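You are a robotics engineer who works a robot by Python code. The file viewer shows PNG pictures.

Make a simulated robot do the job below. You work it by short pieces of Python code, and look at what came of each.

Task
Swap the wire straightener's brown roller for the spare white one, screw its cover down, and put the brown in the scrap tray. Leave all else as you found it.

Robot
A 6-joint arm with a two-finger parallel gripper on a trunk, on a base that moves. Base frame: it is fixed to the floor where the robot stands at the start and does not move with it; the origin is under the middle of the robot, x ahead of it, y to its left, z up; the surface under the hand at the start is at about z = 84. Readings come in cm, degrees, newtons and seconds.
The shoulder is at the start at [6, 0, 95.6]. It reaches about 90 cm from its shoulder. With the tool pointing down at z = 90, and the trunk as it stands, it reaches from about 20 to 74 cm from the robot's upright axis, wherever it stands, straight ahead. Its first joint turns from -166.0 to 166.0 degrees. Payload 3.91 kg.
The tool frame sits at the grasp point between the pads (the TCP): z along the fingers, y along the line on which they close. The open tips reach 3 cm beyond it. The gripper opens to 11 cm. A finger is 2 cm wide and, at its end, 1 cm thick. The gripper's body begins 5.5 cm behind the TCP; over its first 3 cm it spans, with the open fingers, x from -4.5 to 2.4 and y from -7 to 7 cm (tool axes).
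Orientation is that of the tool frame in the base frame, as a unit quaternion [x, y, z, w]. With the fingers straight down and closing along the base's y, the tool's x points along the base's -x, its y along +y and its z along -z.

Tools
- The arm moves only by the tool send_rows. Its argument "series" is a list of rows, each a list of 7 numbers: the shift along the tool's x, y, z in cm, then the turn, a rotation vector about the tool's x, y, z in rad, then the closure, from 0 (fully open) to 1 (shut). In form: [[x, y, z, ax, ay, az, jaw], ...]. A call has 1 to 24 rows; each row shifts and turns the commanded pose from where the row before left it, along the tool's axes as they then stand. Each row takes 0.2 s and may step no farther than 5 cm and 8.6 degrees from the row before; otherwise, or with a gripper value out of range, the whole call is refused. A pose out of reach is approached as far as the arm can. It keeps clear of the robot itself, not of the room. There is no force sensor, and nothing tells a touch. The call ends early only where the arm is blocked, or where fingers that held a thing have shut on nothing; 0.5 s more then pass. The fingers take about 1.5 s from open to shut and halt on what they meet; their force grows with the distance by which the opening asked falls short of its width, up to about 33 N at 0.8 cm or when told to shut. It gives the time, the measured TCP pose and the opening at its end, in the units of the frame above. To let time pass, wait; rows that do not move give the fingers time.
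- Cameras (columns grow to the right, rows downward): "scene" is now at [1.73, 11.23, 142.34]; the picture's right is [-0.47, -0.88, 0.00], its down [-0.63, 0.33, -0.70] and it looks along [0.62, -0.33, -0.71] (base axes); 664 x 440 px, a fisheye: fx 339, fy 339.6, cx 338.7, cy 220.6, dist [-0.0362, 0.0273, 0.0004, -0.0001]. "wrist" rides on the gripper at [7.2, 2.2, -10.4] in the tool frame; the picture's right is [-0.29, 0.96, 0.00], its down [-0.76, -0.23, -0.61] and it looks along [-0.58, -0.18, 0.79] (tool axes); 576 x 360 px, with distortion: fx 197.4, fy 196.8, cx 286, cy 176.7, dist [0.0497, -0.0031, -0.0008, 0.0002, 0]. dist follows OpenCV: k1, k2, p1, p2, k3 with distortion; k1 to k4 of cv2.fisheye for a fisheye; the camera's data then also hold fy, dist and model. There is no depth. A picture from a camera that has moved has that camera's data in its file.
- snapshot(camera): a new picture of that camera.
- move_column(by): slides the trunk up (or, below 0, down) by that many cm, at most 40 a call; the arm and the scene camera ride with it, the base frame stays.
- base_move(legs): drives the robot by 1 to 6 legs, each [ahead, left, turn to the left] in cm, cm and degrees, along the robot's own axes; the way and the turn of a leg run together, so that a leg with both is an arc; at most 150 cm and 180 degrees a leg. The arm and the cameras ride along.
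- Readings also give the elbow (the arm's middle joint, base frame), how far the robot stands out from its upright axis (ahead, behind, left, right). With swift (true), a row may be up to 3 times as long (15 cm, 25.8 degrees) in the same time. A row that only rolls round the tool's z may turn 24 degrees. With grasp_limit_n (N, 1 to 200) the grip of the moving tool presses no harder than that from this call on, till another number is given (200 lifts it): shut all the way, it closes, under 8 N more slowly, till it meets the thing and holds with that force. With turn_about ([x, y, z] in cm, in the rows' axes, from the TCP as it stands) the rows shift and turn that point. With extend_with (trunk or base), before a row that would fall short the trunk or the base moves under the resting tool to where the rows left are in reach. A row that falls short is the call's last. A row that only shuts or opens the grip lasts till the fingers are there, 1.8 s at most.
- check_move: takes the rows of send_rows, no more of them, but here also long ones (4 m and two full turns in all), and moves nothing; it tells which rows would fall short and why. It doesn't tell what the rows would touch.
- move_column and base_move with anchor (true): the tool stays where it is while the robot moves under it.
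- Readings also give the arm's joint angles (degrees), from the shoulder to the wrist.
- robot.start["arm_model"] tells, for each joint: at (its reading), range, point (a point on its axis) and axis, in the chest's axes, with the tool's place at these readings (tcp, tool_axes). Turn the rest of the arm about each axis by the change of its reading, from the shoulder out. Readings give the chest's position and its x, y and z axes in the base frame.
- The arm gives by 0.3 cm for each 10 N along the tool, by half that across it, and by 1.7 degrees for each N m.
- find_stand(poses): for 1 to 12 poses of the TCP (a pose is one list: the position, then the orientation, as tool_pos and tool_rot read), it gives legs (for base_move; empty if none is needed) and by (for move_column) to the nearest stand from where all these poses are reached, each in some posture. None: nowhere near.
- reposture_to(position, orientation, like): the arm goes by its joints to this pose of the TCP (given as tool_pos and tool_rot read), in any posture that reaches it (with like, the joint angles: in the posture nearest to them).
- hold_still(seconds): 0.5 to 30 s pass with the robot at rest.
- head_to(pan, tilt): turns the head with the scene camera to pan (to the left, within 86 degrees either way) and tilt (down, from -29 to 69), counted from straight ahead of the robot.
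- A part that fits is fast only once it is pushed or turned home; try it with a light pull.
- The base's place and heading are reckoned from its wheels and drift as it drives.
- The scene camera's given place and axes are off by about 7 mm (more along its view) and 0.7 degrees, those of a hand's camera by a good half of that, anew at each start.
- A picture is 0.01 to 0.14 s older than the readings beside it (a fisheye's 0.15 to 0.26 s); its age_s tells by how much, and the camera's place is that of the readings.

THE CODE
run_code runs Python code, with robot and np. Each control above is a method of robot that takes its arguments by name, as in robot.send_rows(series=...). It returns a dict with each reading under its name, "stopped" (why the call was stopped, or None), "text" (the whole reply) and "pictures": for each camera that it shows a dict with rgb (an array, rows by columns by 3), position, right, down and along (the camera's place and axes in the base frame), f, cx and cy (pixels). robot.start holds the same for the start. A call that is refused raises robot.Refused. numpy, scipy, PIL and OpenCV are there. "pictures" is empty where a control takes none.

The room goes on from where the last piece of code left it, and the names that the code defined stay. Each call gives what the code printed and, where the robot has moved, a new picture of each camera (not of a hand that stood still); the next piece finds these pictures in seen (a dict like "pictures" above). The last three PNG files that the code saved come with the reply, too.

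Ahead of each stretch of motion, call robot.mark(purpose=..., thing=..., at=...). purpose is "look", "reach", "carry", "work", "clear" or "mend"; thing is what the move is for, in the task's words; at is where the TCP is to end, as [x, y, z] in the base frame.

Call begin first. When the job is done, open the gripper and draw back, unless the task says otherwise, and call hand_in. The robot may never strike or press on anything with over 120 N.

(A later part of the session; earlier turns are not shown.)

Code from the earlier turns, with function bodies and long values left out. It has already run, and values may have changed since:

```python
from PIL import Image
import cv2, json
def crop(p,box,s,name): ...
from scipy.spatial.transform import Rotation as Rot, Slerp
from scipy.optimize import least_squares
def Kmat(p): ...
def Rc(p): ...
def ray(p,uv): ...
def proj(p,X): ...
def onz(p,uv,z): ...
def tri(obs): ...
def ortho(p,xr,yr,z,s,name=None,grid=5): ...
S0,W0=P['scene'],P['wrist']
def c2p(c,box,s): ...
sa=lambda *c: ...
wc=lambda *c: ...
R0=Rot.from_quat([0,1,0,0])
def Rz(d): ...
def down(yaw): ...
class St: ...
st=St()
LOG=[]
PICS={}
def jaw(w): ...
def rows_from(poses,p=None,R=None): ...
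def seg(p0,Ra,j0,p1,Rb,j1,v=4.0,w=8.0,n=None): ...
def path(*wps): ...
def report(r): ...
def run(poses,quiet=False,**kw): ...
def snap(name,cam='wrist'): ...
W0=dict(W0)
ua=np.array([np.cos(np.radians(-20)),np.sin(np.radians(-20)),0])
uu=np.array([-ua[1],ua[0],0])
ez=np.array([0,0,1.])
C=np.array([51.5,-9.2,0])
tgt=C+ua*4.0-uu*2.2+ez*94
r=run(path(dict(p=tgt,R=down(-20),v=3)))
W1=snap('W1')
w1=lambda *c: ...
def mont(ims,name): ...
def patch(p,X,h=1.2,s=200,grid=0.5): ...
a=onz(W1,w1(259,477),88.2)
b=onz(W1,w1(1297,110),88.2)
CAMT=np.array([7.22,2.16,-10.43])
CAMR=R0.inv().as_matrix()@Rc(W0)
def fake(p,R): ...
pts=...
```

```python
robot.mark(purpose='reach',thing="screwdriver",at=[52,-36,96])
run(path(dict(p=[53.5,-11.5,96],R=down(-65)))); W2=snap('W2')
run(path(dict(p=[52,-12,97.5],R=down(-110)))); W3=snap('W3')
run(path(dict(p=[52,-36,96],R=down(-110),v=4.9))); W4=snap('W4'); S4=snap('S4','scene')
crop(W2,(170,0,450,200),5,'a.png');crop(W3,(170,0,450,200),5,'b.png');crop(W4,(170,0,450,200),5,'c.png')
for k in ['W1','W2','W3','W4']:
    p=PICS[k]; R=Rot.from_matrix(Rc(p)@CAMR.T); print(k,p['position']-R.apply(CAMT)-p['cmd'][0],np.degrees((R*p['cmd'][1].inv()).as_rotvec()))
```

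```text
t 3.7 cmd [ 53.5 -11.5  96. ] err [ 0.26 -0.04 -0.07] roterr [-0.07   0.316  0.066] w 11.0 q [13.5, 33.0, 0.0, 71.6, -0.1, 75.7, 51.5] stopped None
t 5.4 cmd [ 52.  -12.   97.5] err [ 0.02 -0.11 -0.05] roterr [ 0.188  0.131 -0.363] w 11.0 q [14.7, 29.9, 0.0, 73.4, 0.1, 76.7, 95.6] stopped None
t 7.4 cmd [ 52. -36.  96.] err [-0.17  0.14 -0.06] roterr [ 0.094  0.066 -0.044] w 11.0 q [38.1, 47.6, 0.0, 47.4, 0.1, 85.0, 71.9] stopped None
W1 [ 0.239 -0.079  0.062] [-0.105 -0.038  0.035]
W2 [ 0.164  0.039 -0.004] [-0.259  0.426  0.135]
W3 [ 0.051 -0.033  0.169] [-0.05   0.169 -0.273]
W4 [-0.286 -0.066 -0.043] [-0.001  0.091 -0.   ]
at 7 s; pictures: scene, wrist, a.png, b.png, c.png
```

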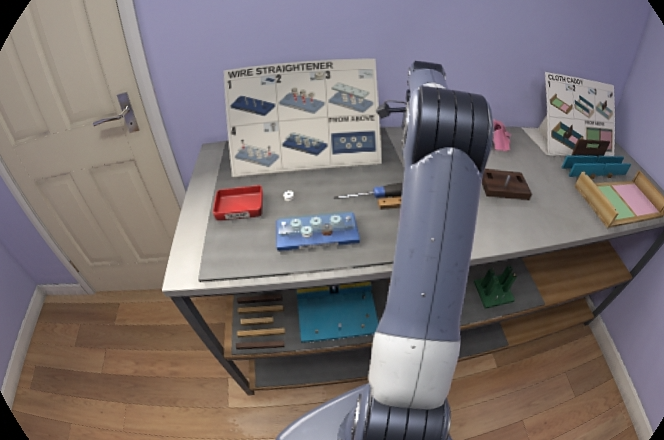

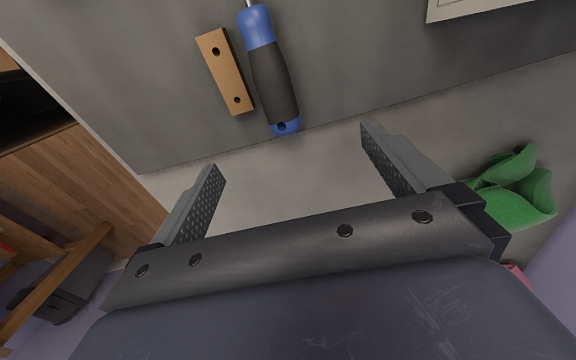

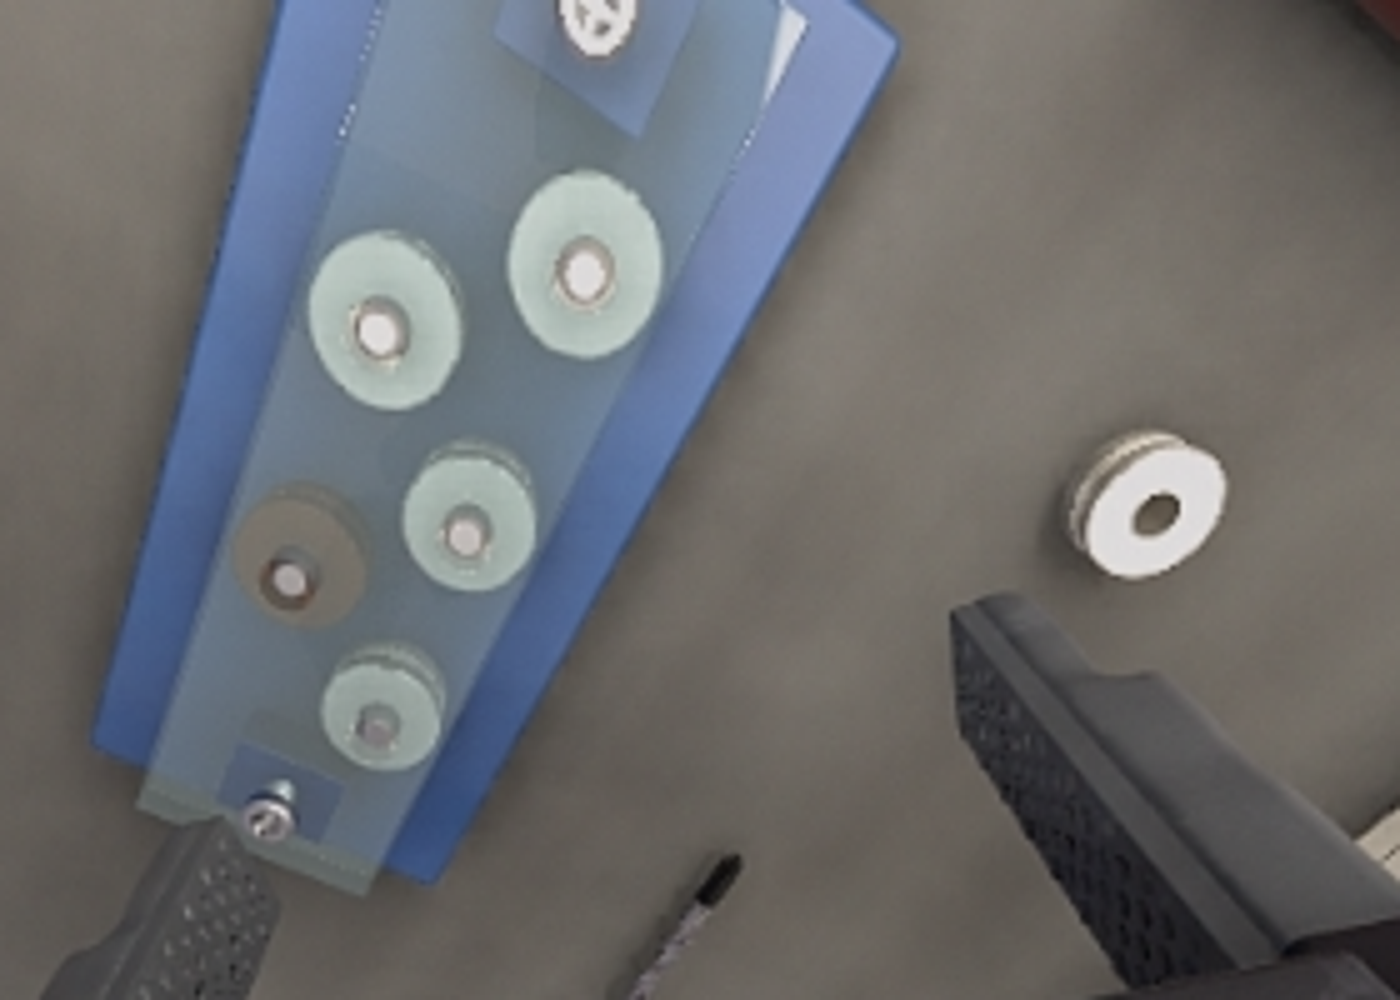

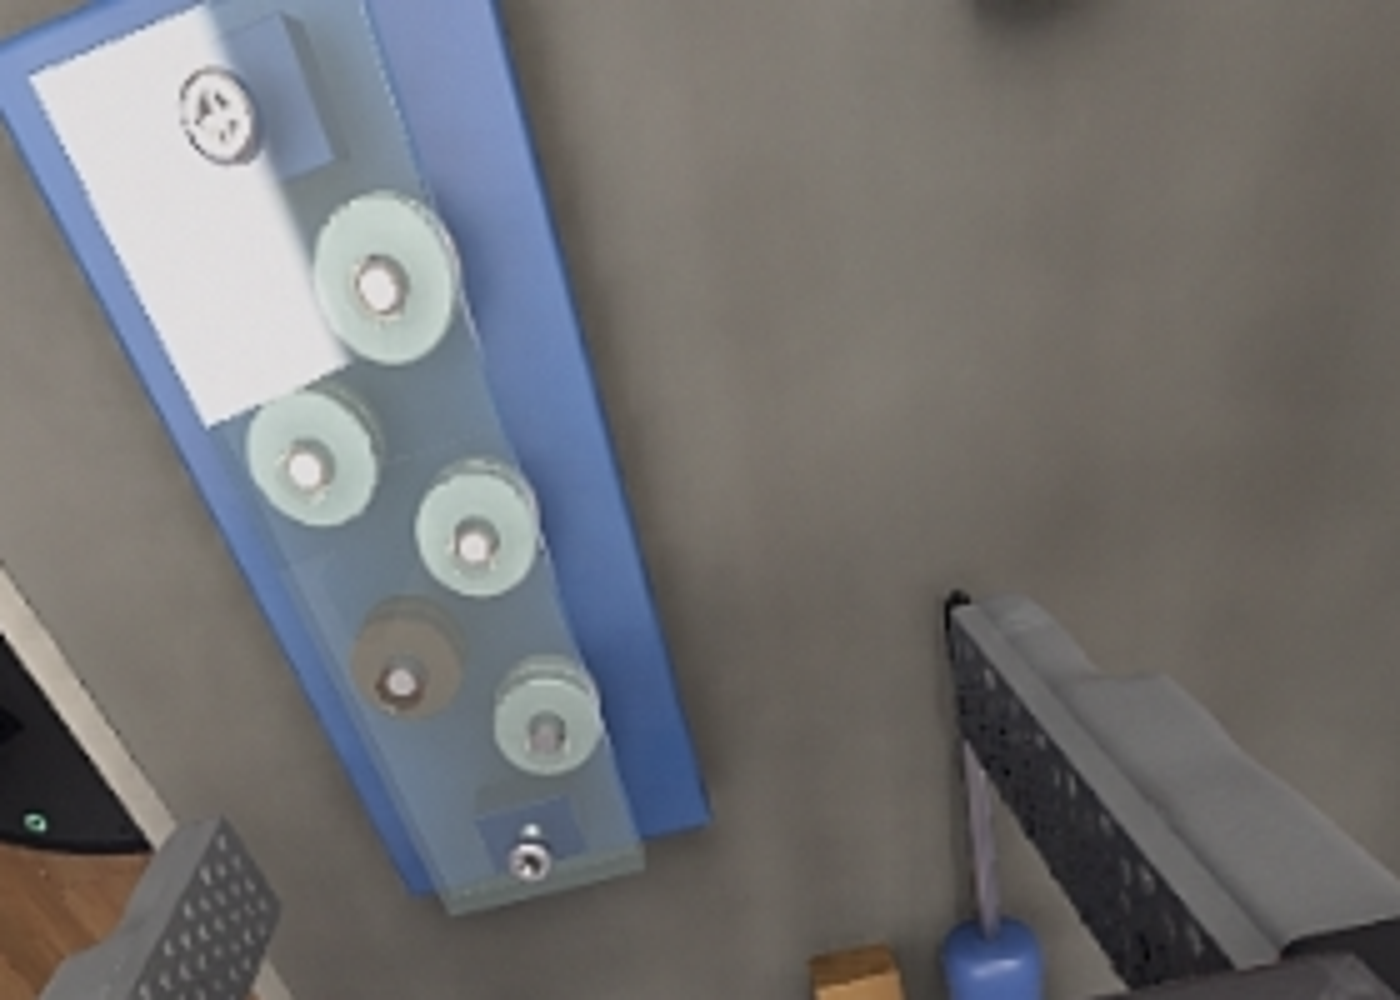

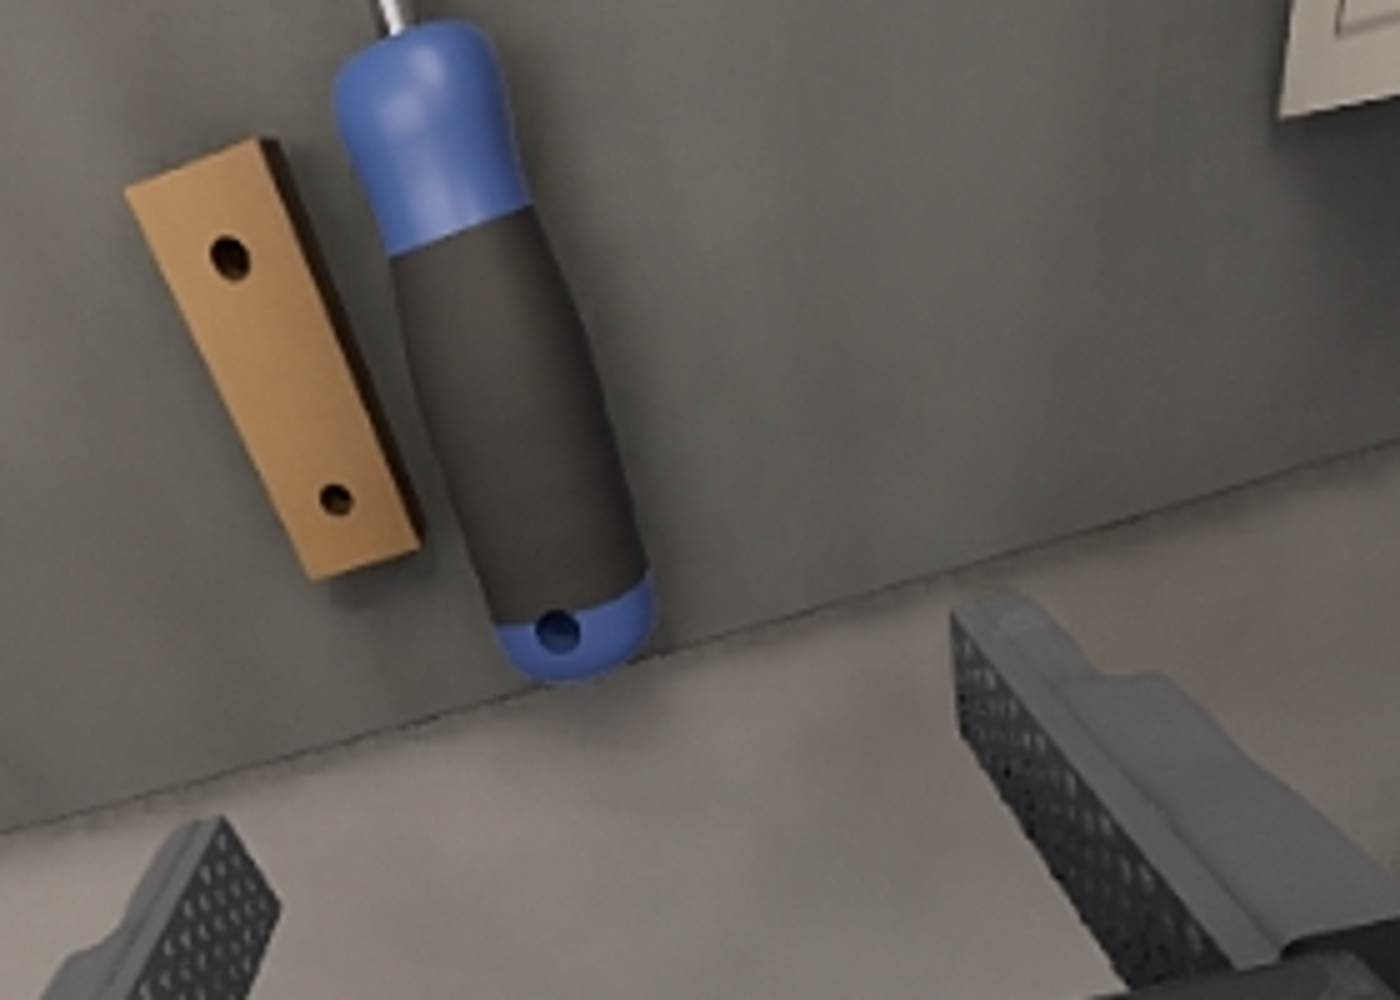

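```python
w2=lambda *c:c2p(c,(170,0),5); w1b=lambda *c:c2p(c,(90,140),7)
OBS={
'sR':{'W0':wc(641,306),'W1':w1(259,477),'W2':w2(267,822),'W3':w2(529,863),'S':sa(890,348)},
'sL':{'W1':w1(1297,111),'W2':w2(598,10),'W3':w2(217,114),'S':sa(502,380)},
'br':{'W0':wc(825,264),'W1':w1(540,267),'W2':w2(289,580),'W3':w2(401,682),'S':sa(762,397)},
'pR':{'W0':wc(736,340),'W1':w1(475,497),'W2':w2(376,728),'W3':w2(546,736),'S':sa(815,350)},
'pM':{'W0':wc(896,346),'W1':w1(749,408),'W2':w2(466,536),'W3':w2(475,548),'S':sa(696,362)},
'pL':{'W0':wc(1051,355),'W1':w1(1063,303),'W2':w2(585,274),'W3':w2(379,290),'S':sa(575,368)},
'FL':{'W0':wc(993,270),'W1':w1(865,144),'W2':w2(377,333),'W3':w2(306,470),'S':sa(642,415)},
'cNR':{'W0':wc(574,110),'W1':w1(42,160),'W2':w2(92,747),'W3':w2(410,896),'S':sa(958,477)},
'cFR':{'W0':wc(586,384),'W1':w1(350,686),'W2':w2(432,885),'W3':w2(708,823)},
'cFL':{'W1':w1(1333,388),'W2':w2(900,42)},
'cNL':{'W0':wc(1256,143),'S':sa(462,525)},
'gNR':{'W0':wc(597,212),'W1':w1(82,306),'W2':w2(136,806),'W3':w2(450,915)},
'gFR':{'W1':w1(296,647),'W2':w2(364,896),'W3':w2(645,868)},
'gFL':{'W1':w1(1369,308),'W2':w2(806,20)},
'spare':{'W0':wc(994,596),'W2':w2(1157,514),'S':sa(533,205)},
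'tip':{'W0':wc(703,527),'W1':w1b(1268,243),'W2':w2(739,855),'W3':w2(957,591),'S':sa(805,227)},
'h1':{'W1':w1b(475,264),'W4':w2(230,258)},
'h2':{'W0':wc(209,434),'W1':w1b(259,318),'W4':w2(336,499)},
'bNR':{'W0':wc(157,400),'W1':w1b(135,283),'W4':w2(313,581)},
'bFR':{'W0':wc(177,463),'W1':w1b(247,390),'W4':w2(420,547)},
'bNL':{'W1':w1b(497,184),'W4':w2(125,190),'W3':w2(812,982)},
'bFL':{'W1':w1b(593,297),'W4':w2(258,139),'W3':w2(896,966)},
'bNLlow':{'W1':w1b(537,141),'W3':w2(812,958)},
'bFLlow':{'W1':w1b(627,249),'W3':w2(888,945),'W4':w2(277,139)},
'hang':{'W0':wc(115,550),'W1':w1b(195,577),'W4':w2(558,631)},
}
def toolpose(p):
    R1=Rot.from_matrix(Rc(p)@CAMR.T); p1=p['position']-R1.apply(CAMT); p2,R2=p['meas']
    return (p1+p2)/2, R1*Rot.from_rotvec((R1.inv()*R2).as_rotvec()/2)
def mk(p,pos,M):
    d=dict(p); d.update(position=np.array(pos),right=M[:,0],down=M[:,1],along=M[:,2]); return d
for k in ['W0','W1','W2','W3','W4']:
    p=PICS[k]; print(k,p['meas'][1].inv().apply(p['position']-p['meas'][0]), np.degrees(Rot.from_matrix(p['meas'][1].inv().as_matrix()@Rc(p)@CAMR.T).as_rotvec()))
def BA(OBS,views,fing=None,verbose=True):
    names=list(OBS); TP={v:toolpose(PICS[v]) for v in views}
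    X0=np.array([tri([(PICS[v] if v!='S' else S0,uv) for v,uv in OBS[n].items()])[0] for n in names])
    def cams(x):
        ct=CAMT+x[:3]; cr=Rot.from_rotvec(np.radians(x[3:6])).as_matrix()@CAMR; c={}
        c['S']=mk(S0,S0['position']+x[6:9],Rot.from_rotvec(np.radians(x[9:12])).as_matrix()@Rc(S0))
        c['T']=mk(W0,ct,cr)
        for i,v in enumerate(views):
            d=x[12+6*i:18+6*i]; R=Rot.from_rotvec(np.radians(d[3:]))*TP[v][1]
            c[v]=mk(PICS[v],TP[v][0]+d[:3]+R.apply(ct),R.as_matrix()@cr)
        return c
    m=12+6*len(views)
    def f(x):
        c=cams(x); X=x[m:].reshape(-1,3); r=[x[:3]/0.3,x[3:6]/0.3,x[6:9]/0.6,x[9:12]/0.5]
        for i in range(len(views)): r+=[x[12+6*i:15+6*i]/0.05,x[15+6*i:18+6*i]/0.08]
        for v in list(views)+['S']:
            idx=[i for i,n in enumerate(names) if v in OBS[n]]
            if not idx: continue
            uv=np.array([OBS[names[i]][v] for i in idx]); r.append(((proj(c[v],X[idx])-uv)/(0.6 if v=='S' else 0.3)).ravel())
        if fing: r.append(fing(c['T']))
        return np.concatenate(r)
    s=least_squares(f,np.r_[np.zeros(m),X0.ravel()],loss='soft_l1',f_scale=2)
    cov=np.linalg.inv(s.jac.T@s.jac); sd=np.sqrt(np.diag(cov)); x=s.x; c=cams(x); X=dict(zip(names,x[m:].reshape(-1,3)))
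    if verbose:
        print('cost',s.cost,'he',x[:6],sd[:6],'scene',x[6:12])
        for i,v in enumerate(views): print(v,x[12+6*i:18+6*i])
        for i,n in enumerate(names): print(n,X[n],sd[m+3*i:m+3*i+3],{v:np.round(proj(c[v],X[n])-uv,1).tolist() for v,uv in OBS[n].items()})
    return c,X,x
cam,X,xs=BA(OBS,['W0','W1','W2','W3','W4'])
T=cam['T']
for uv in [w2(222,817),w2(281,905),w2(950,612),w2(959,735)]: print(onz(T,uv,3.0))
crop(W4,(130,100,480,260),4,'a.png'); crop(S4,(215,50,385,185),7,'b.png')
```

```text
W0 [  7.36   2.13 -10.45] [0. 0. 0.]
W1 [  7.171   2.109 -10.47 ] [-0.007  0.061  0.041]
W2 [  7.358   2.13  -10.473] [ 0.179 -0.125 -0.068]
W3 [  7.35    2.142 -10.62 ] [-0.046 -0.236 -0.09 ]
W4 [  7.006   2.115 -10.435] [-0.009 -0.097 -0.044]
cost 49.32599889465372 he [ 0.251  0.128 -0.096 -0.252  0.283  0.262] [0.075 0.061 0.29  0.129 0.151 0.157] scene [ 0.795 -0.589 -0.447 -0.049  0.298  0.075]
W0 [-0.023 -0.007 -0.008 -0.046 -0.009  0.006]
W1 [ 0.053  0.015 -0.004  0.04   0.02  -0.002]
W2 [-0.055  0.007  0.022  0.022  0.007 -0.056]
W3 [ 0.015 -0.004  0.005 -0.033 -0.007  0.035]
W4 [ 0.005 -0.007 -0.012 -0.005 -0.008 -0.003]
sR [ 47.668 -15.797  89.409] [0.04  0.046 0.304] {'W0': [-0.1, 0.1], 'W1': [0.0, 0.1], 'W2': [-0.1, -0.1], 'W3': [0.0, 0.0], 'S': [0.0, 0.2]}
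sL [52.612 -2.632 89.403] [0.058 0.066 0.309] {'W1': [0.1, 0.5], 'W2': [-0.2, -0.7], 'W3': [0.1, 0.3], 'S': [0.4, 0.7]}
br [ 48.215 -10.862  88.802] [0.045 0.045 0.305] {'W0': [0.1, -0.1], 'W1': [0.2, -0.2], 'W2': [0.2, 0.2], 'W3': [0.2, 0.3], 'S': [0.1, -0.0]}
pR [ 49.759 -13.788  88.597] [0.043 0.047 0.307] {'W0': [0.1, -0.6], 'W1': [0.2, -0.1], 'W2': [0.1, 0.3], 'W3': [0.0, 0.2], 'S': [-0.1, -0.5]}
pM [51.291 -9.659 88.677] [0.047 0.048 0.307] {'W0': [-0.5, -0.0], 'W1': [0.2, 0.0], 'W2': [-0.2, 0.1], 'W3': [-0.1, -0.3], 'S': [0.0, -0.9]}
pL [52.845 -5.505 88.767] [0.054 0.056 0.307] {'W0': [0.1, -0.1], 'W1': [-0.2, 0.1], 'W2': [-0.2, 0.2], 'W3': [-0.2, -0.5], 'S': [0.2, -0.4]}
FL [49.755 -6.723 88.732] [0.051 0.051 0.306] {'W0': [-0.3, -0.0], 'W1': [0.0, -0.2], 'W2': [0.2, 0.1], 'W3': [-0.1, -0.1], 'S': [-0.2, -0.9]}
cNR [ 43.144 -16.097  86.716] [0.045 0.05  0.309] {'W0': [0.4, 0.0], 'W1': [-0.5, 0.4], 'W2': [-0.3, -0.9], 'W3': [0.3, -0.3], 'S': [-0.3, 0.2]}
cFR [ 50.895 -18.944  86.883] [0.043 0.06  0.312] {'W0': [0.3, -0.2], 'W1': [-0.2, 0.1], 'W2': [0.0, 0.1], 'W3': [0.1, -0.1]}
cFL [57.177 -2.262 86.628] [0.076 0.074 0.33 ] {'W1': [0.0, -0.3], 'W2': [0.2, 0.2]}
cNL [49.359  0.619 86.652] [0.153 0.121 0.415] {'W0': [0.0, 0.0], 'S': [0.2, 0.2]}
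gNR [ 44.988 -15.98   89.146] [0.042 0.046 0.304] {'W0': [0.0, -0.0], 'W1': [0.0, -0.0], 'W2': [0.1, 0.0], 'W3': [-0.0, 0.1]}
gFR [ 49.626 -17.688  89.147] [0.042 0.075 0.315] {'W1': [-0.1, 0.1], 'W2': [0.1, -0.0], 'W3': [-0.2, -0.1]}
gFL [55.333 -2.382 89.04 ] [0.066 0.07  0.316] {'W1': [0.0, -0.1], 'W2': [0.1, 0.1]}
spare [64.551 -8.25  86.281] [0.135 0.078 0.353] {'W0': [-0.0, 0.2], 'W2': [-0.0, -0.0], 'S': [0.2, 0.6]}
tip [ 58.548 -17.754  85.721] [0.061 0.067 0.319] {'W0': [-0.2, 0.2], 'W1': [-0.1, 0.2], 'W2': [-0.2, -0.0], 'W3': [-0.1, -0.2], 'S': [-0.5, 0.8]}
h1 [ 50.753 -27.622  86.593] [0.05  0.053 0.305] {'W1': [0.0, 0.0], 'W4': [-0.0, 0.0]}
h2 [ 49.338 -31.366  86.553] [0.055 0.058 0.308] {'W0': [-0.0, 0.1], 'W1': [0.0, -0.0], 'W4': [-0.0, 0.0]}
bNR [ 47.805 -32.203  86.491] [0.057 0.061 0.309] {'W0': [-0.2, 0.3], 'W1': [-0.1, -0.3], 'W4': [0.1, -0.3]}
bFR [ 50.025 -32.999  86.604] [0.058 0.064 0.31 ] {'W0': [-0.0, 0.1], 'W1': [-0.0, -0.1], 'W4': [0.0, -0.0]}
bNL [ 50.069 -26.015  86.459] [0.049 0.05  0.305] {'W1': [0.2, -0.5], 'W4': [-0.0, 0.0], 'W3': [0.4, 0.9]}
bFL [ 52.296 -26.855  86.455] [0.049 0.052 0.305] {'W1': [0.3, -0.2], 'W4': [0.0, 0.0], 'W3': [0.0, 0.6]}
bNLlow [ 50.12  -26.386  84.884] [0.052 0.155 0.35 ] {'W1': [0.0, -0.0], 'W3': [0.0, 0.0]}
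bFLlow [ 52.294 -26.869  85.246] [0.051 0.053 0.307] {'W1': [-0.1, 0.5], 'W3': [-0.4, -0.5], 'W4': [-0.0, 0.1]}
hang [ 51.593 -35.489  88.324] [0.062 0.074 0.311] {'W0': [0.1, -0.0], 'W1': [0.0, 0.0], 'W4': [-0.0, 0.1]}
[ 0.786 -5.832  3.   ]
[-1.13  -5.785  3.   ]
[0.797 5.692 3.   ]
[-1.236  5.674  3.   ]
at 7 s; pictures: a.png, b.png
```

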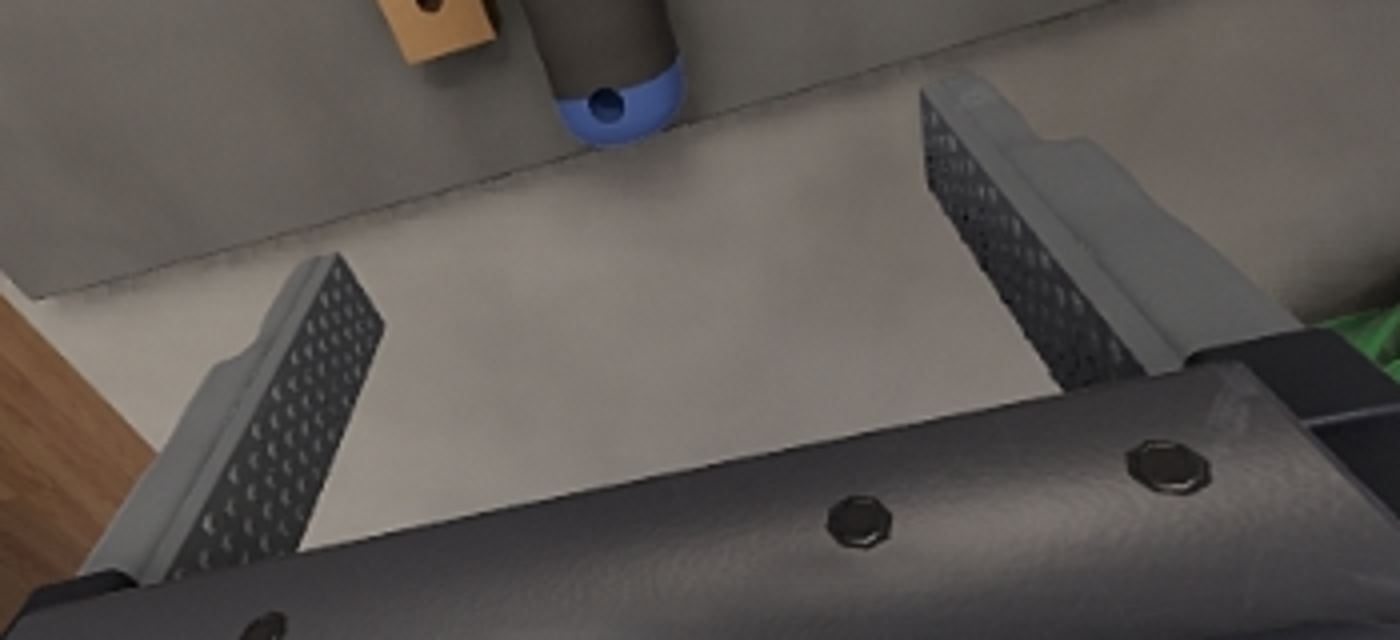

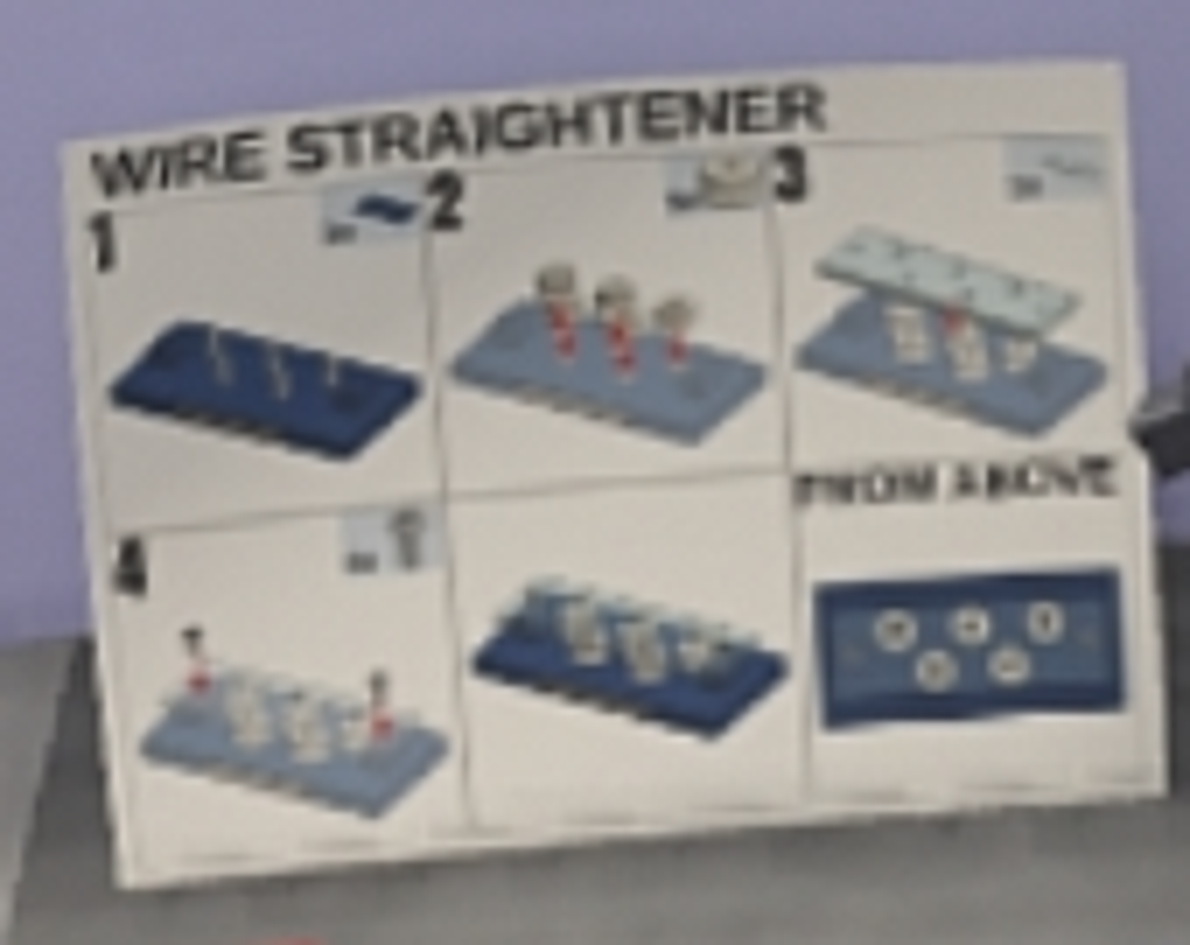

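```python
FC=np.array([w2(222,817),w2(281,905),w2(950,612),w2(959,735)])
def fing(T):
    q=onz(T,FC,3.0)
    return np.array([q[:,0].mean()/0.04,q[:,1].mean()/0.03,(q[2:,1].mean()-q[:2,1].mean()-11.0)/0.08])
cam,X,xs=BA(OBS,['W0','W1','W2','W3','W4'],fing)
T=cam['T']; print(onz(T,FC,3.0),T['position'])
def fix(p,pose=None):
    q,R=toolpose(p) if pose is None else pose
    return mk(p,q+R.apply(T['position']),R.as_matrix()@Rc(T))
def plane(p,o,e1,e2,r1,r2,s,grid=1.0):
    a=np.arange(r1[0],r1[1],1/s); b=np.arange(r2[1],r2[0],-1/s); A,B=np.meshgrid(a,b)
    uv=proj(p,np.array(o)+A.reshape(-1,1)*e1+B.reshape(-1,1)*e2).astype(np.float32)
    im=cv2.remap(np.asarray(p['rgb']).astype(np.uint8),uv[:,0].reshape(A.shape),uv[:,1].reshape(A.shape),cv2.INTER_CUBIC)
    if grid:
        gx=np.arange(np.ceil(r1[0]/grid),r1[1]/grid)*grid; gy=np.arange(np.ceil(r2[0]/grid),r2[1]/grid)*grid
        for x in gx:
            c=int(round((x-r1[0])*s)); cv2.putText(im,'%g'%round(x,2),(c,12),0,0.4,(255,255,0),1)
            for y in gy: cv2.drawMarker(im,(c,int(round((r2[1]-y)*s))),(255,0,0) if (abs(x)<1e-9 or abs(y)<1e-9) else (255,255,0),0,5)
        for y in gy: cv2.putText(im,'%g'%round(y,2),(0,int(round((r2[1]-y)*s))),0,0.4,(255,255,0),1)
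    return im
def vst(ims,name):
    w=max(i.shape[1] for i in ims); Image.fromarray(np.vstack([np.pad(i,((0,4),(0,w-i.shape[1]),(0,0))) for i in ims])).save(name)
d=X['sL']-X['sR']; print(np.degrees(np.arctan2(d[1],d[0])),np.linalg.norm(d))
print(tri([(cam['W3'],w2(989,936)),(cam['W4'],w2(399,33))]))
```

```text
cost 51.74567855311609 he [ 0.202  0.117  0.339 -0.274  0.334  0.315] [0.065 0.046 0.081 0.129 0.149 0.154] scene [ 0.858 -0.601 -0.703  0.002  0.399  0.034]
W0 [-0.028 -0.011 -0.005 -0.047 -0.007 -0.006]
W1 [ 0.034  0.012 -0.003  0.035  0.02  -0.002]
W2 [-0.053  0.009  0.023  0.022  0.009 -0.052]
W3 [ 0.031 -0.007  0.005 -0.036 -0.012  0.04 ]
W4 [ 0.008  0.001 -0.016 -0.001 -0.009 -0.002]
sR [ 47.673 -15.809  88.986] [0.036 0.045 0.099] {'W0': [-0.0, 0.1], 'W1': [0.0, 0.1], 'W2': [-0.1, -0.1], 'W3': [0.0, 0.0], 'S': [-0.1, 0.2]}
sL [52.622 -2.665 88.992] [0.053 0.056 0.11 ] {'W1': [0.1, 0.5], 'W2': [-0.2, -0.7], 'W3': [0.1, 0.3], 'S': [0.5, 0.6]}
br [ 48.224 -10.879  88.384] [0.04  0.04  0.101] {'W0': [0.1, -0.1], 'W1': [0.2, -0.2], 'W2': [0.2, 0.2], 'W3': [0.2, 0.3], 'S': [0.1, -0.0]}
pR [ 49.763 -13.803  88.177] [0.037 0.044 0.106] {'W0': [0.1, -0.6], 'W1': [0.2, -0.1], 'W2': [0.1, 0.3], 'W3': [0.0, 0.2], 'S': [-0.1, -0.4]}
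pM [51.297 -9.68  88.261] [0.042 0.042 0.104] {'W0': [-0.5, -0.0], 'W1': [0.1, 0.0], 'W2': [-0.2, 0.1], 'W3': [-0.1, -0.3], 'S': [0.0, -0.9]}
pL [52.852 -5.534 88.353] [0.049 0.048 0.105] {'W0': [0.1, -0.0], 'W1': [-0.2, 0.1], 'W2': [-0.2, 0.2], 'W3': [-0.2, -0.5], 'S': [0.3, -0.4]}
FL [49.765 -6.747 88.318] [0.046 0.043 0.1  ] {'W0': [-0.3, -0.0], 'W1': [0.0, -0.2], 'W2': [0.2, 0.1], 'W3': [-0.1, -0.1], 'S': [-0.2, -0.9]}
cNR [ 43.151 -16.106  86.29 ] [0.043 0.049 0.109] {'W0': [0.3, 0.0], 'W1': [-0.5, 0.4], 'W2': [-0.3, -0.9], 'W3': [0.3, -0.3], 'S': [-0.4, 0.2]}
cFR [ 50.893 -18.956  86.456] [0.037 0.06  0.117] {'W0': [0.3, -0.2], 'W1': [-0.2, 0.1], 'W2': [0.0, 0.1], 'W3': [0.1, -0.1]}
cFL [57.184 -2.295 86.208] [0.071 0.065 0.159] {'W1': [0.0, -0.3], 'W2': [0.2, 0.2]}
cNL [49.395  0.604 86.205] [0.152 0.117 0.282] {'W0': [0.0, 0.0], 'S': [0.2, 0.2]}
gNR [ 44.996 -15.99   88.723] [0.038 0.045 0.099] {'W0': [0.0, -0.0], 'W1': [0.0, -0.0], 'W2': [0.1, 0.0], 'W3': [-0.0, 0.1]}
gFR [ 49.628 -17.697  88.725] [0.036 0.074 0.127] {'W1': [-0.1, 0.1], 'W2': [0.1, -0.0], 'W3': [-0.2, -0.2]}
gFL [55.341 -2.417 88.624] [0.061 0.06  0.13 ] {'W1': [0.0, -0.1], 'W2': [0.1, 0.1]}
spare [64.556 -8.288 85.841] [0.131 0.071 0.199] {'W0': [-0.0, 0.2], 'W2': [-0.0, -0.0], 'S': [0.3, 0.6]}
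tip [ 58.541 -17.777  85.288] [0.053 0.066 0.132] {'W0': [-0.2, 0.2], 'W1': [-0.1, 0.2], 'W2': [-0.2, -0.0], 'W3': [-0.1, -0.2], 'S': [-0.6, 0.8]}
h1 [ 50.744 -27.636  86.152] [0.045 0.051 0.109] {'W1': [0.0, 0.0], 'W4': [-0.0, 0.0]}
h2 [ 49.326 -31.378  86.111] [0.051 0.057 0.114] {'W0': [-0.1, 0.1], 'W1': [0.0, -0.0], 'W4': [-0.0, 0.0]}
bNR [ 47.794 -32.213  86.049] [0.054 0.059 0.116] {'W0': [-0.2, 0.3], 'W1': [-0.1, -0.3], 'W4': [0.1, -0.3]}
bFR [ 50.012 -33.011  86.16 ] [0.054 0.062 0.119] {'W0': [-0.0, 0.1], 'W1': [-0.0, -0.1], 'W4': [0.0, -0.0]}
bNL [ 50.061 -26.028  86.02 ] [0.044 0.049 0.109] {'W1': [0.2, -0.5], 'W4': [-0.0, 0.0], 'W3': [0.5, 0.9]}
bFL [ 52.286 -26.869  86.013] [0.043 0.051 0.108] {'W1': [0.3, -0.2], 'W4': [0.0, 0.0], 'W3': [0.0, 0.6]}
bNLlow [ 50.111 -26.396  84.446] [0.047 0.155 0.197] {'W1': [0.0, -0.0], 'W3': [0.0, 0.0]}
bFLlow [ 52.285 -26.883  84.806] [0.045 0.052 0.113] {'W1': [-0.1, 0.5], 'W3': [-0.4, -0.5], 'W4': [-0.0, 0.1]}
hang [ 51.577 -35.503  87.877] [0.057 0.072 0.122] {'W0': [0.1, -0.0], 'W1': [0.0, 0.0], 'W4': [-0.0, 0.1]}
[[ 0.976 -5.577  3.   ]
 [-0.877 -5.532  3.   ]
 [ 0.974  5.569  3.   ]
 [-0.991  5.549  3.   ]] [  7.422   2.277 -10.091]
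69.36860429516146 14.044881987739847
(array([ 54.931, -27.312,  86.009]), [array([ 0., -0.]), array([-0.,  0.])])
at 7 s; pictures: none, as the robot has not moved
```

```python
YAW=-20.6
ua=np.array([np.cos(np.radians(YAW)),np.sin(np.radians(YAW)),0]); uu=np.array([-ua[1],ua[0],0])
unit=lambda v:np.array(v,float)/np.linalg.norm(v)
tip0=X['tip'].copy(); ax0=unit(np.array([54.931,-27.312,86.009])-tip0)
def side(p,o,ax,r1=(-1,22),r2=(-2.5,2.5),s=60,grid=1.0):
    e2=unit(np.cross(ax,np.array(o)-p['position'])); return plane(p,o,ax,e2,r1,r2,s,grid)
vst([side(cam[v],tip0,ax0) for v in ['W0','W1','W4']],'a.png')
vst([side(cam[v],tip0,ax0,(-0.5,3),(-0.7,0.7),250,0.5) for v in ['W0','W1','W2']],'b.png')
print(ax0,[(k,(X[k]-tip0)@-uu,(X[k]-tip0)@ua) for k in ['bFR','bFL','hang']])
```

```text
[-0.353 -0.933  0.07 ] [('bFR', np.float64(17.260490013524723), np.float64(-2.6236071148488254)), ('bFL', np.float64(10.710976013715696), np.float64(-2.65545742106289)), ('hang', np.float64(19.043078972935348), np.float64(-0.28136345217653586))]
at 7 s; pictures: a.png, b.png
```

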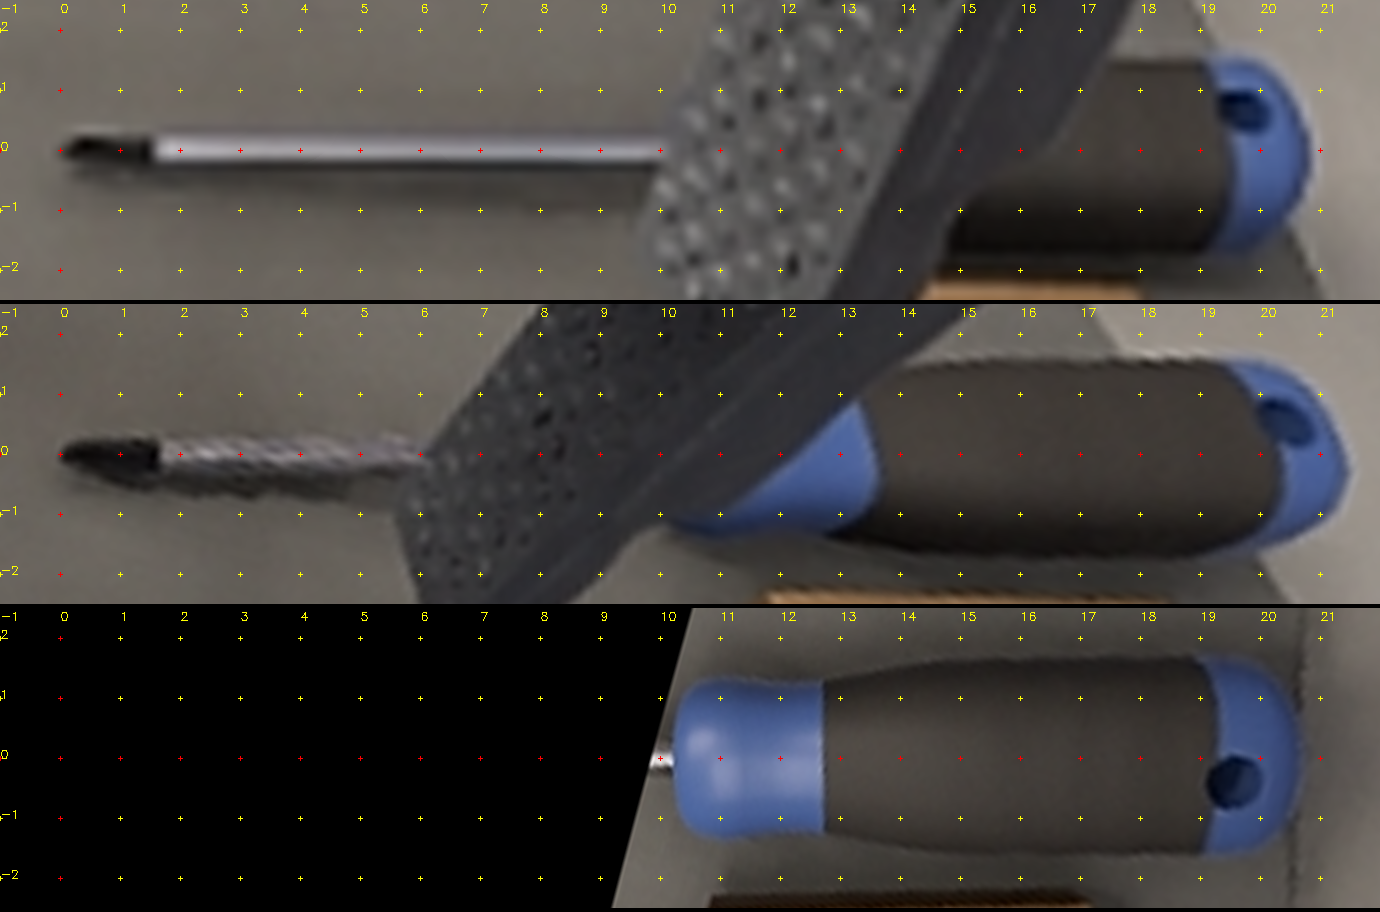

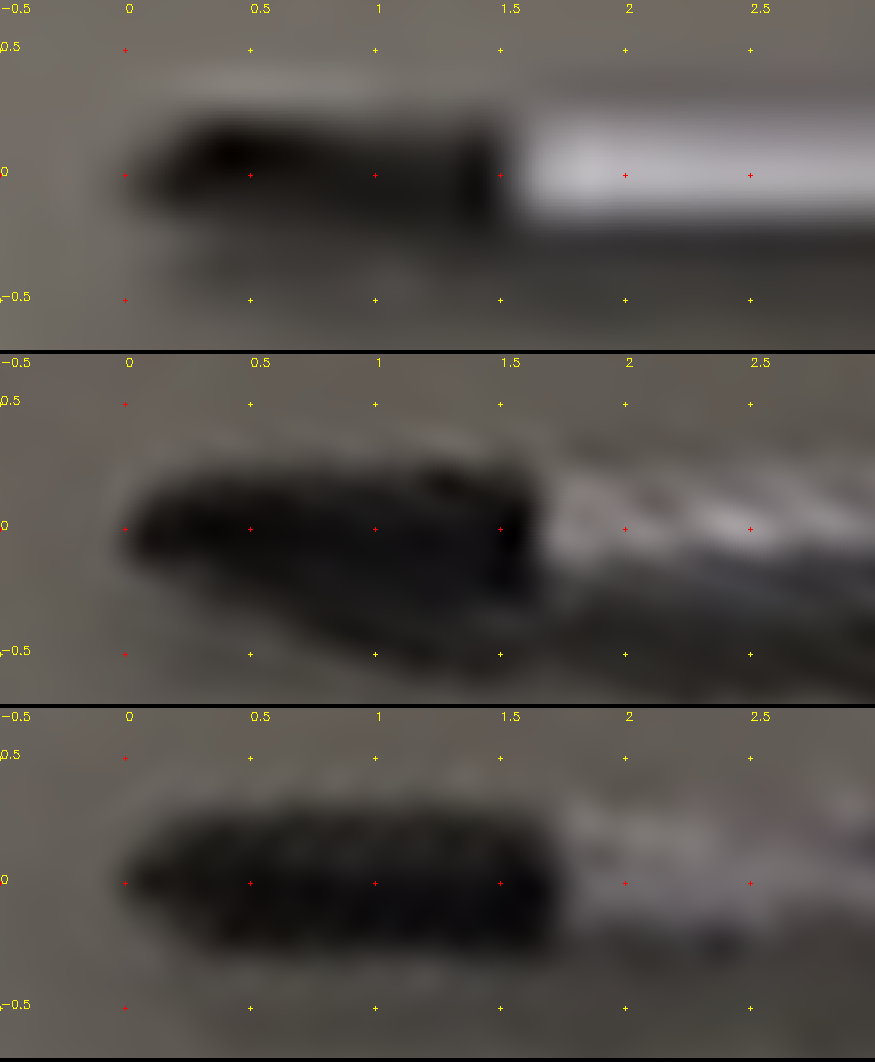

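```python
ZM=84.75
def Rax(a,d): return Rot.from_rotvec(unit(a)*np.radians(d))
RV=down(YAW-90)   # tool x = +uu
def tilt(t): return Rax(ua,t)*RV   # t>0: tool z leans toward +uu
print(RV.as_matrix().T, tilt(48).apply([0,0,1]))
G=tip0+ax0*18.5; G[2]=86.5
Rg=tilt(48); zt=Rg.apply([0,0,1]); Pg=G-zt*2.1; Ppre=Pg-zt*4.0
print(G,Pg,Ppre)
def chk(poses):
    r=robot.check_move(series=rows_from(poses)); print(r['text'])
spot=np.array([55.5,-23.5,ZM]); Rup=tilt(48-86)
chk([(Ppre,Rg,.5),(Pg,Rg,.5),(Pg+ez*8,Rg,.5),(spot+ez*18.5-Rup.apply([0,0,2.1]),Rup,.5),(spot+ez*18,RV,.5)])
AM=robot.start['arm_model']
def fk(q,allpts=False):
    R=Rot.identity(); t=np.zeros(3); pts=[]
    for i in range(7):
        a=np.array(AM['axis'][i]); pt=np.array(AM['point'][i]); pts.append(R.apply(pt)+t)
        if np.linalg.norm(a)<0.5: continue
        Ri=Rax(a,q[i]-AM['at'][i]); t=t+R.apply(pt-Ri.apply(pt)); R=R*Ri
    out=(R.apply(AM['tcp'])+t, R*Rot.from_matrix(np.array(AM['tool_axes']).T))
    return out+(np.array(pts),) if allpts else out
def ik(p,R,q0=None,ch=None):
    ch=np.array(st.last['chest position']) if ch is None else ch
    q0=np.array(st.last['joint angles'],float) if q0 is None else q0
    def f(q):
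        a,b=fk(q); return np.r_[a+ch-p,20*(b*R.inv()).as_rotvec(),q[2]]
    s=least_squares(f,q0); return s.x,s.cost
for p,R in [(Ppre,Rg),(Pg,Rg),(Pg+ez*8,Rg)]:
    q,c=ik(p,R); print(q,c,fk(q,True)[2][[3,5,6]]+st.last['chest position'])
```

```text
[[ 0.352  0.936  0.   ]
 [ 0.936 -0.352  0.   ]
 [ 0.     0.    -1.   ]] [ 0.261  0.696 -0.669]
[ 52.007 -35.036  86.5  ] [ 51.458 -36.497  87.905] [ 50.412 -39.279  90.582]
every row is in reach
[ 53.921  69.952   0.     26.261  41.175 109.476  61.79 ] 4.873707374108194e-24 [[ 25.558 -26.802 110.922]
 [ 45.049 -53.535 104.303]
 [ 46.877 -48.665  99.618]]
[ 51.72   67.891   0.     35.103  40.727 102.931  58.87 ] 1.3295714378603637e-26 [[ 26.218 -25.584 112.106]
 [ 46.095 -50.752 101.626]
 [ 47.922 -45.882  96.942]]
[ 51.717  63.623  -0.     29.556  42.68  110.266  65.682] 1.86672174262684e-25 [[ 25.403 -24.55  114.485]
 [ 46.095 -50.752 109.627]
 [ 47.922 -45.882 104.942]]
at 7 s; pictures: scene, wrist
```

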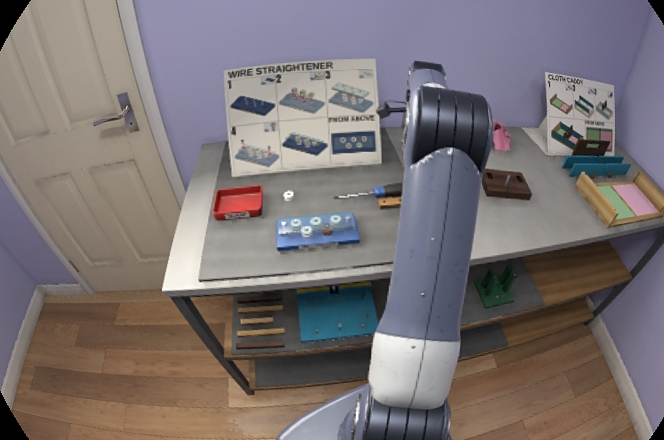

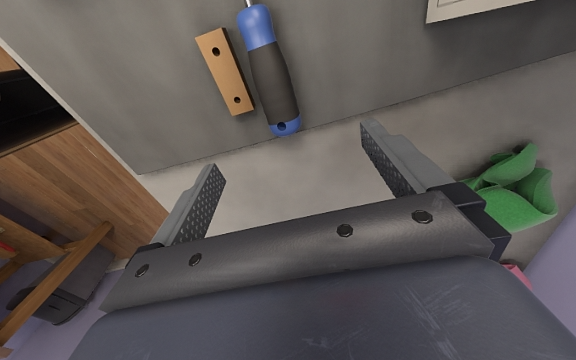

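```python
Ppre=Pg-zt*2.5
robot.mark(purpose='reach',thing="screwdriver",at=Pg.tolist())
run(path(dict(p=Ppre,R=Rg,j=jaw(4.8),w=7))); W5=snap('W5'); f=fix(W5)
print(toolpose(W5)[0]-st.p)
def overlay(p,pts,box,s,name=None):
    im=Image.fromarray(np.asarray(p['rgb']).astype(np.uint8)).crop(box); im=np.array(im.resize((int(im.width*s),int(im.height*s)),Image.BICUBIC))
    for k,v in pts.items():
        c=(proj(p,v)-box[:2]+0.5)*s-0.5
        if np.all(np.abs(c)<5000): cv2.drawMarker(im,tuple(np.round(c).astype(int).tolist()),(255,0,0),0,9); cv2.putText(im,k,(int(c[0])+6,int(c[1])-6),0,0.45,(255,255,0),1)
    if name: Image.fromarray(im).save(name)
    return im
overlay(f,dict(X,G=G),(170,0,400,200),5,'a.png');
```

```text
t 9.3 cmd [ 50.804 -38.236  89.578] err [0.026 0.116 0.072] roterr [ 0.115 -0.242  0.265] w 4.84 q [53.1, 68.8, 0.0, 30.3, 41.0, 106.8, 60.1] stopped None
[ 0.03   0.043 -0.023]
at 9 s; pictures: scene, wrist, a.png
```

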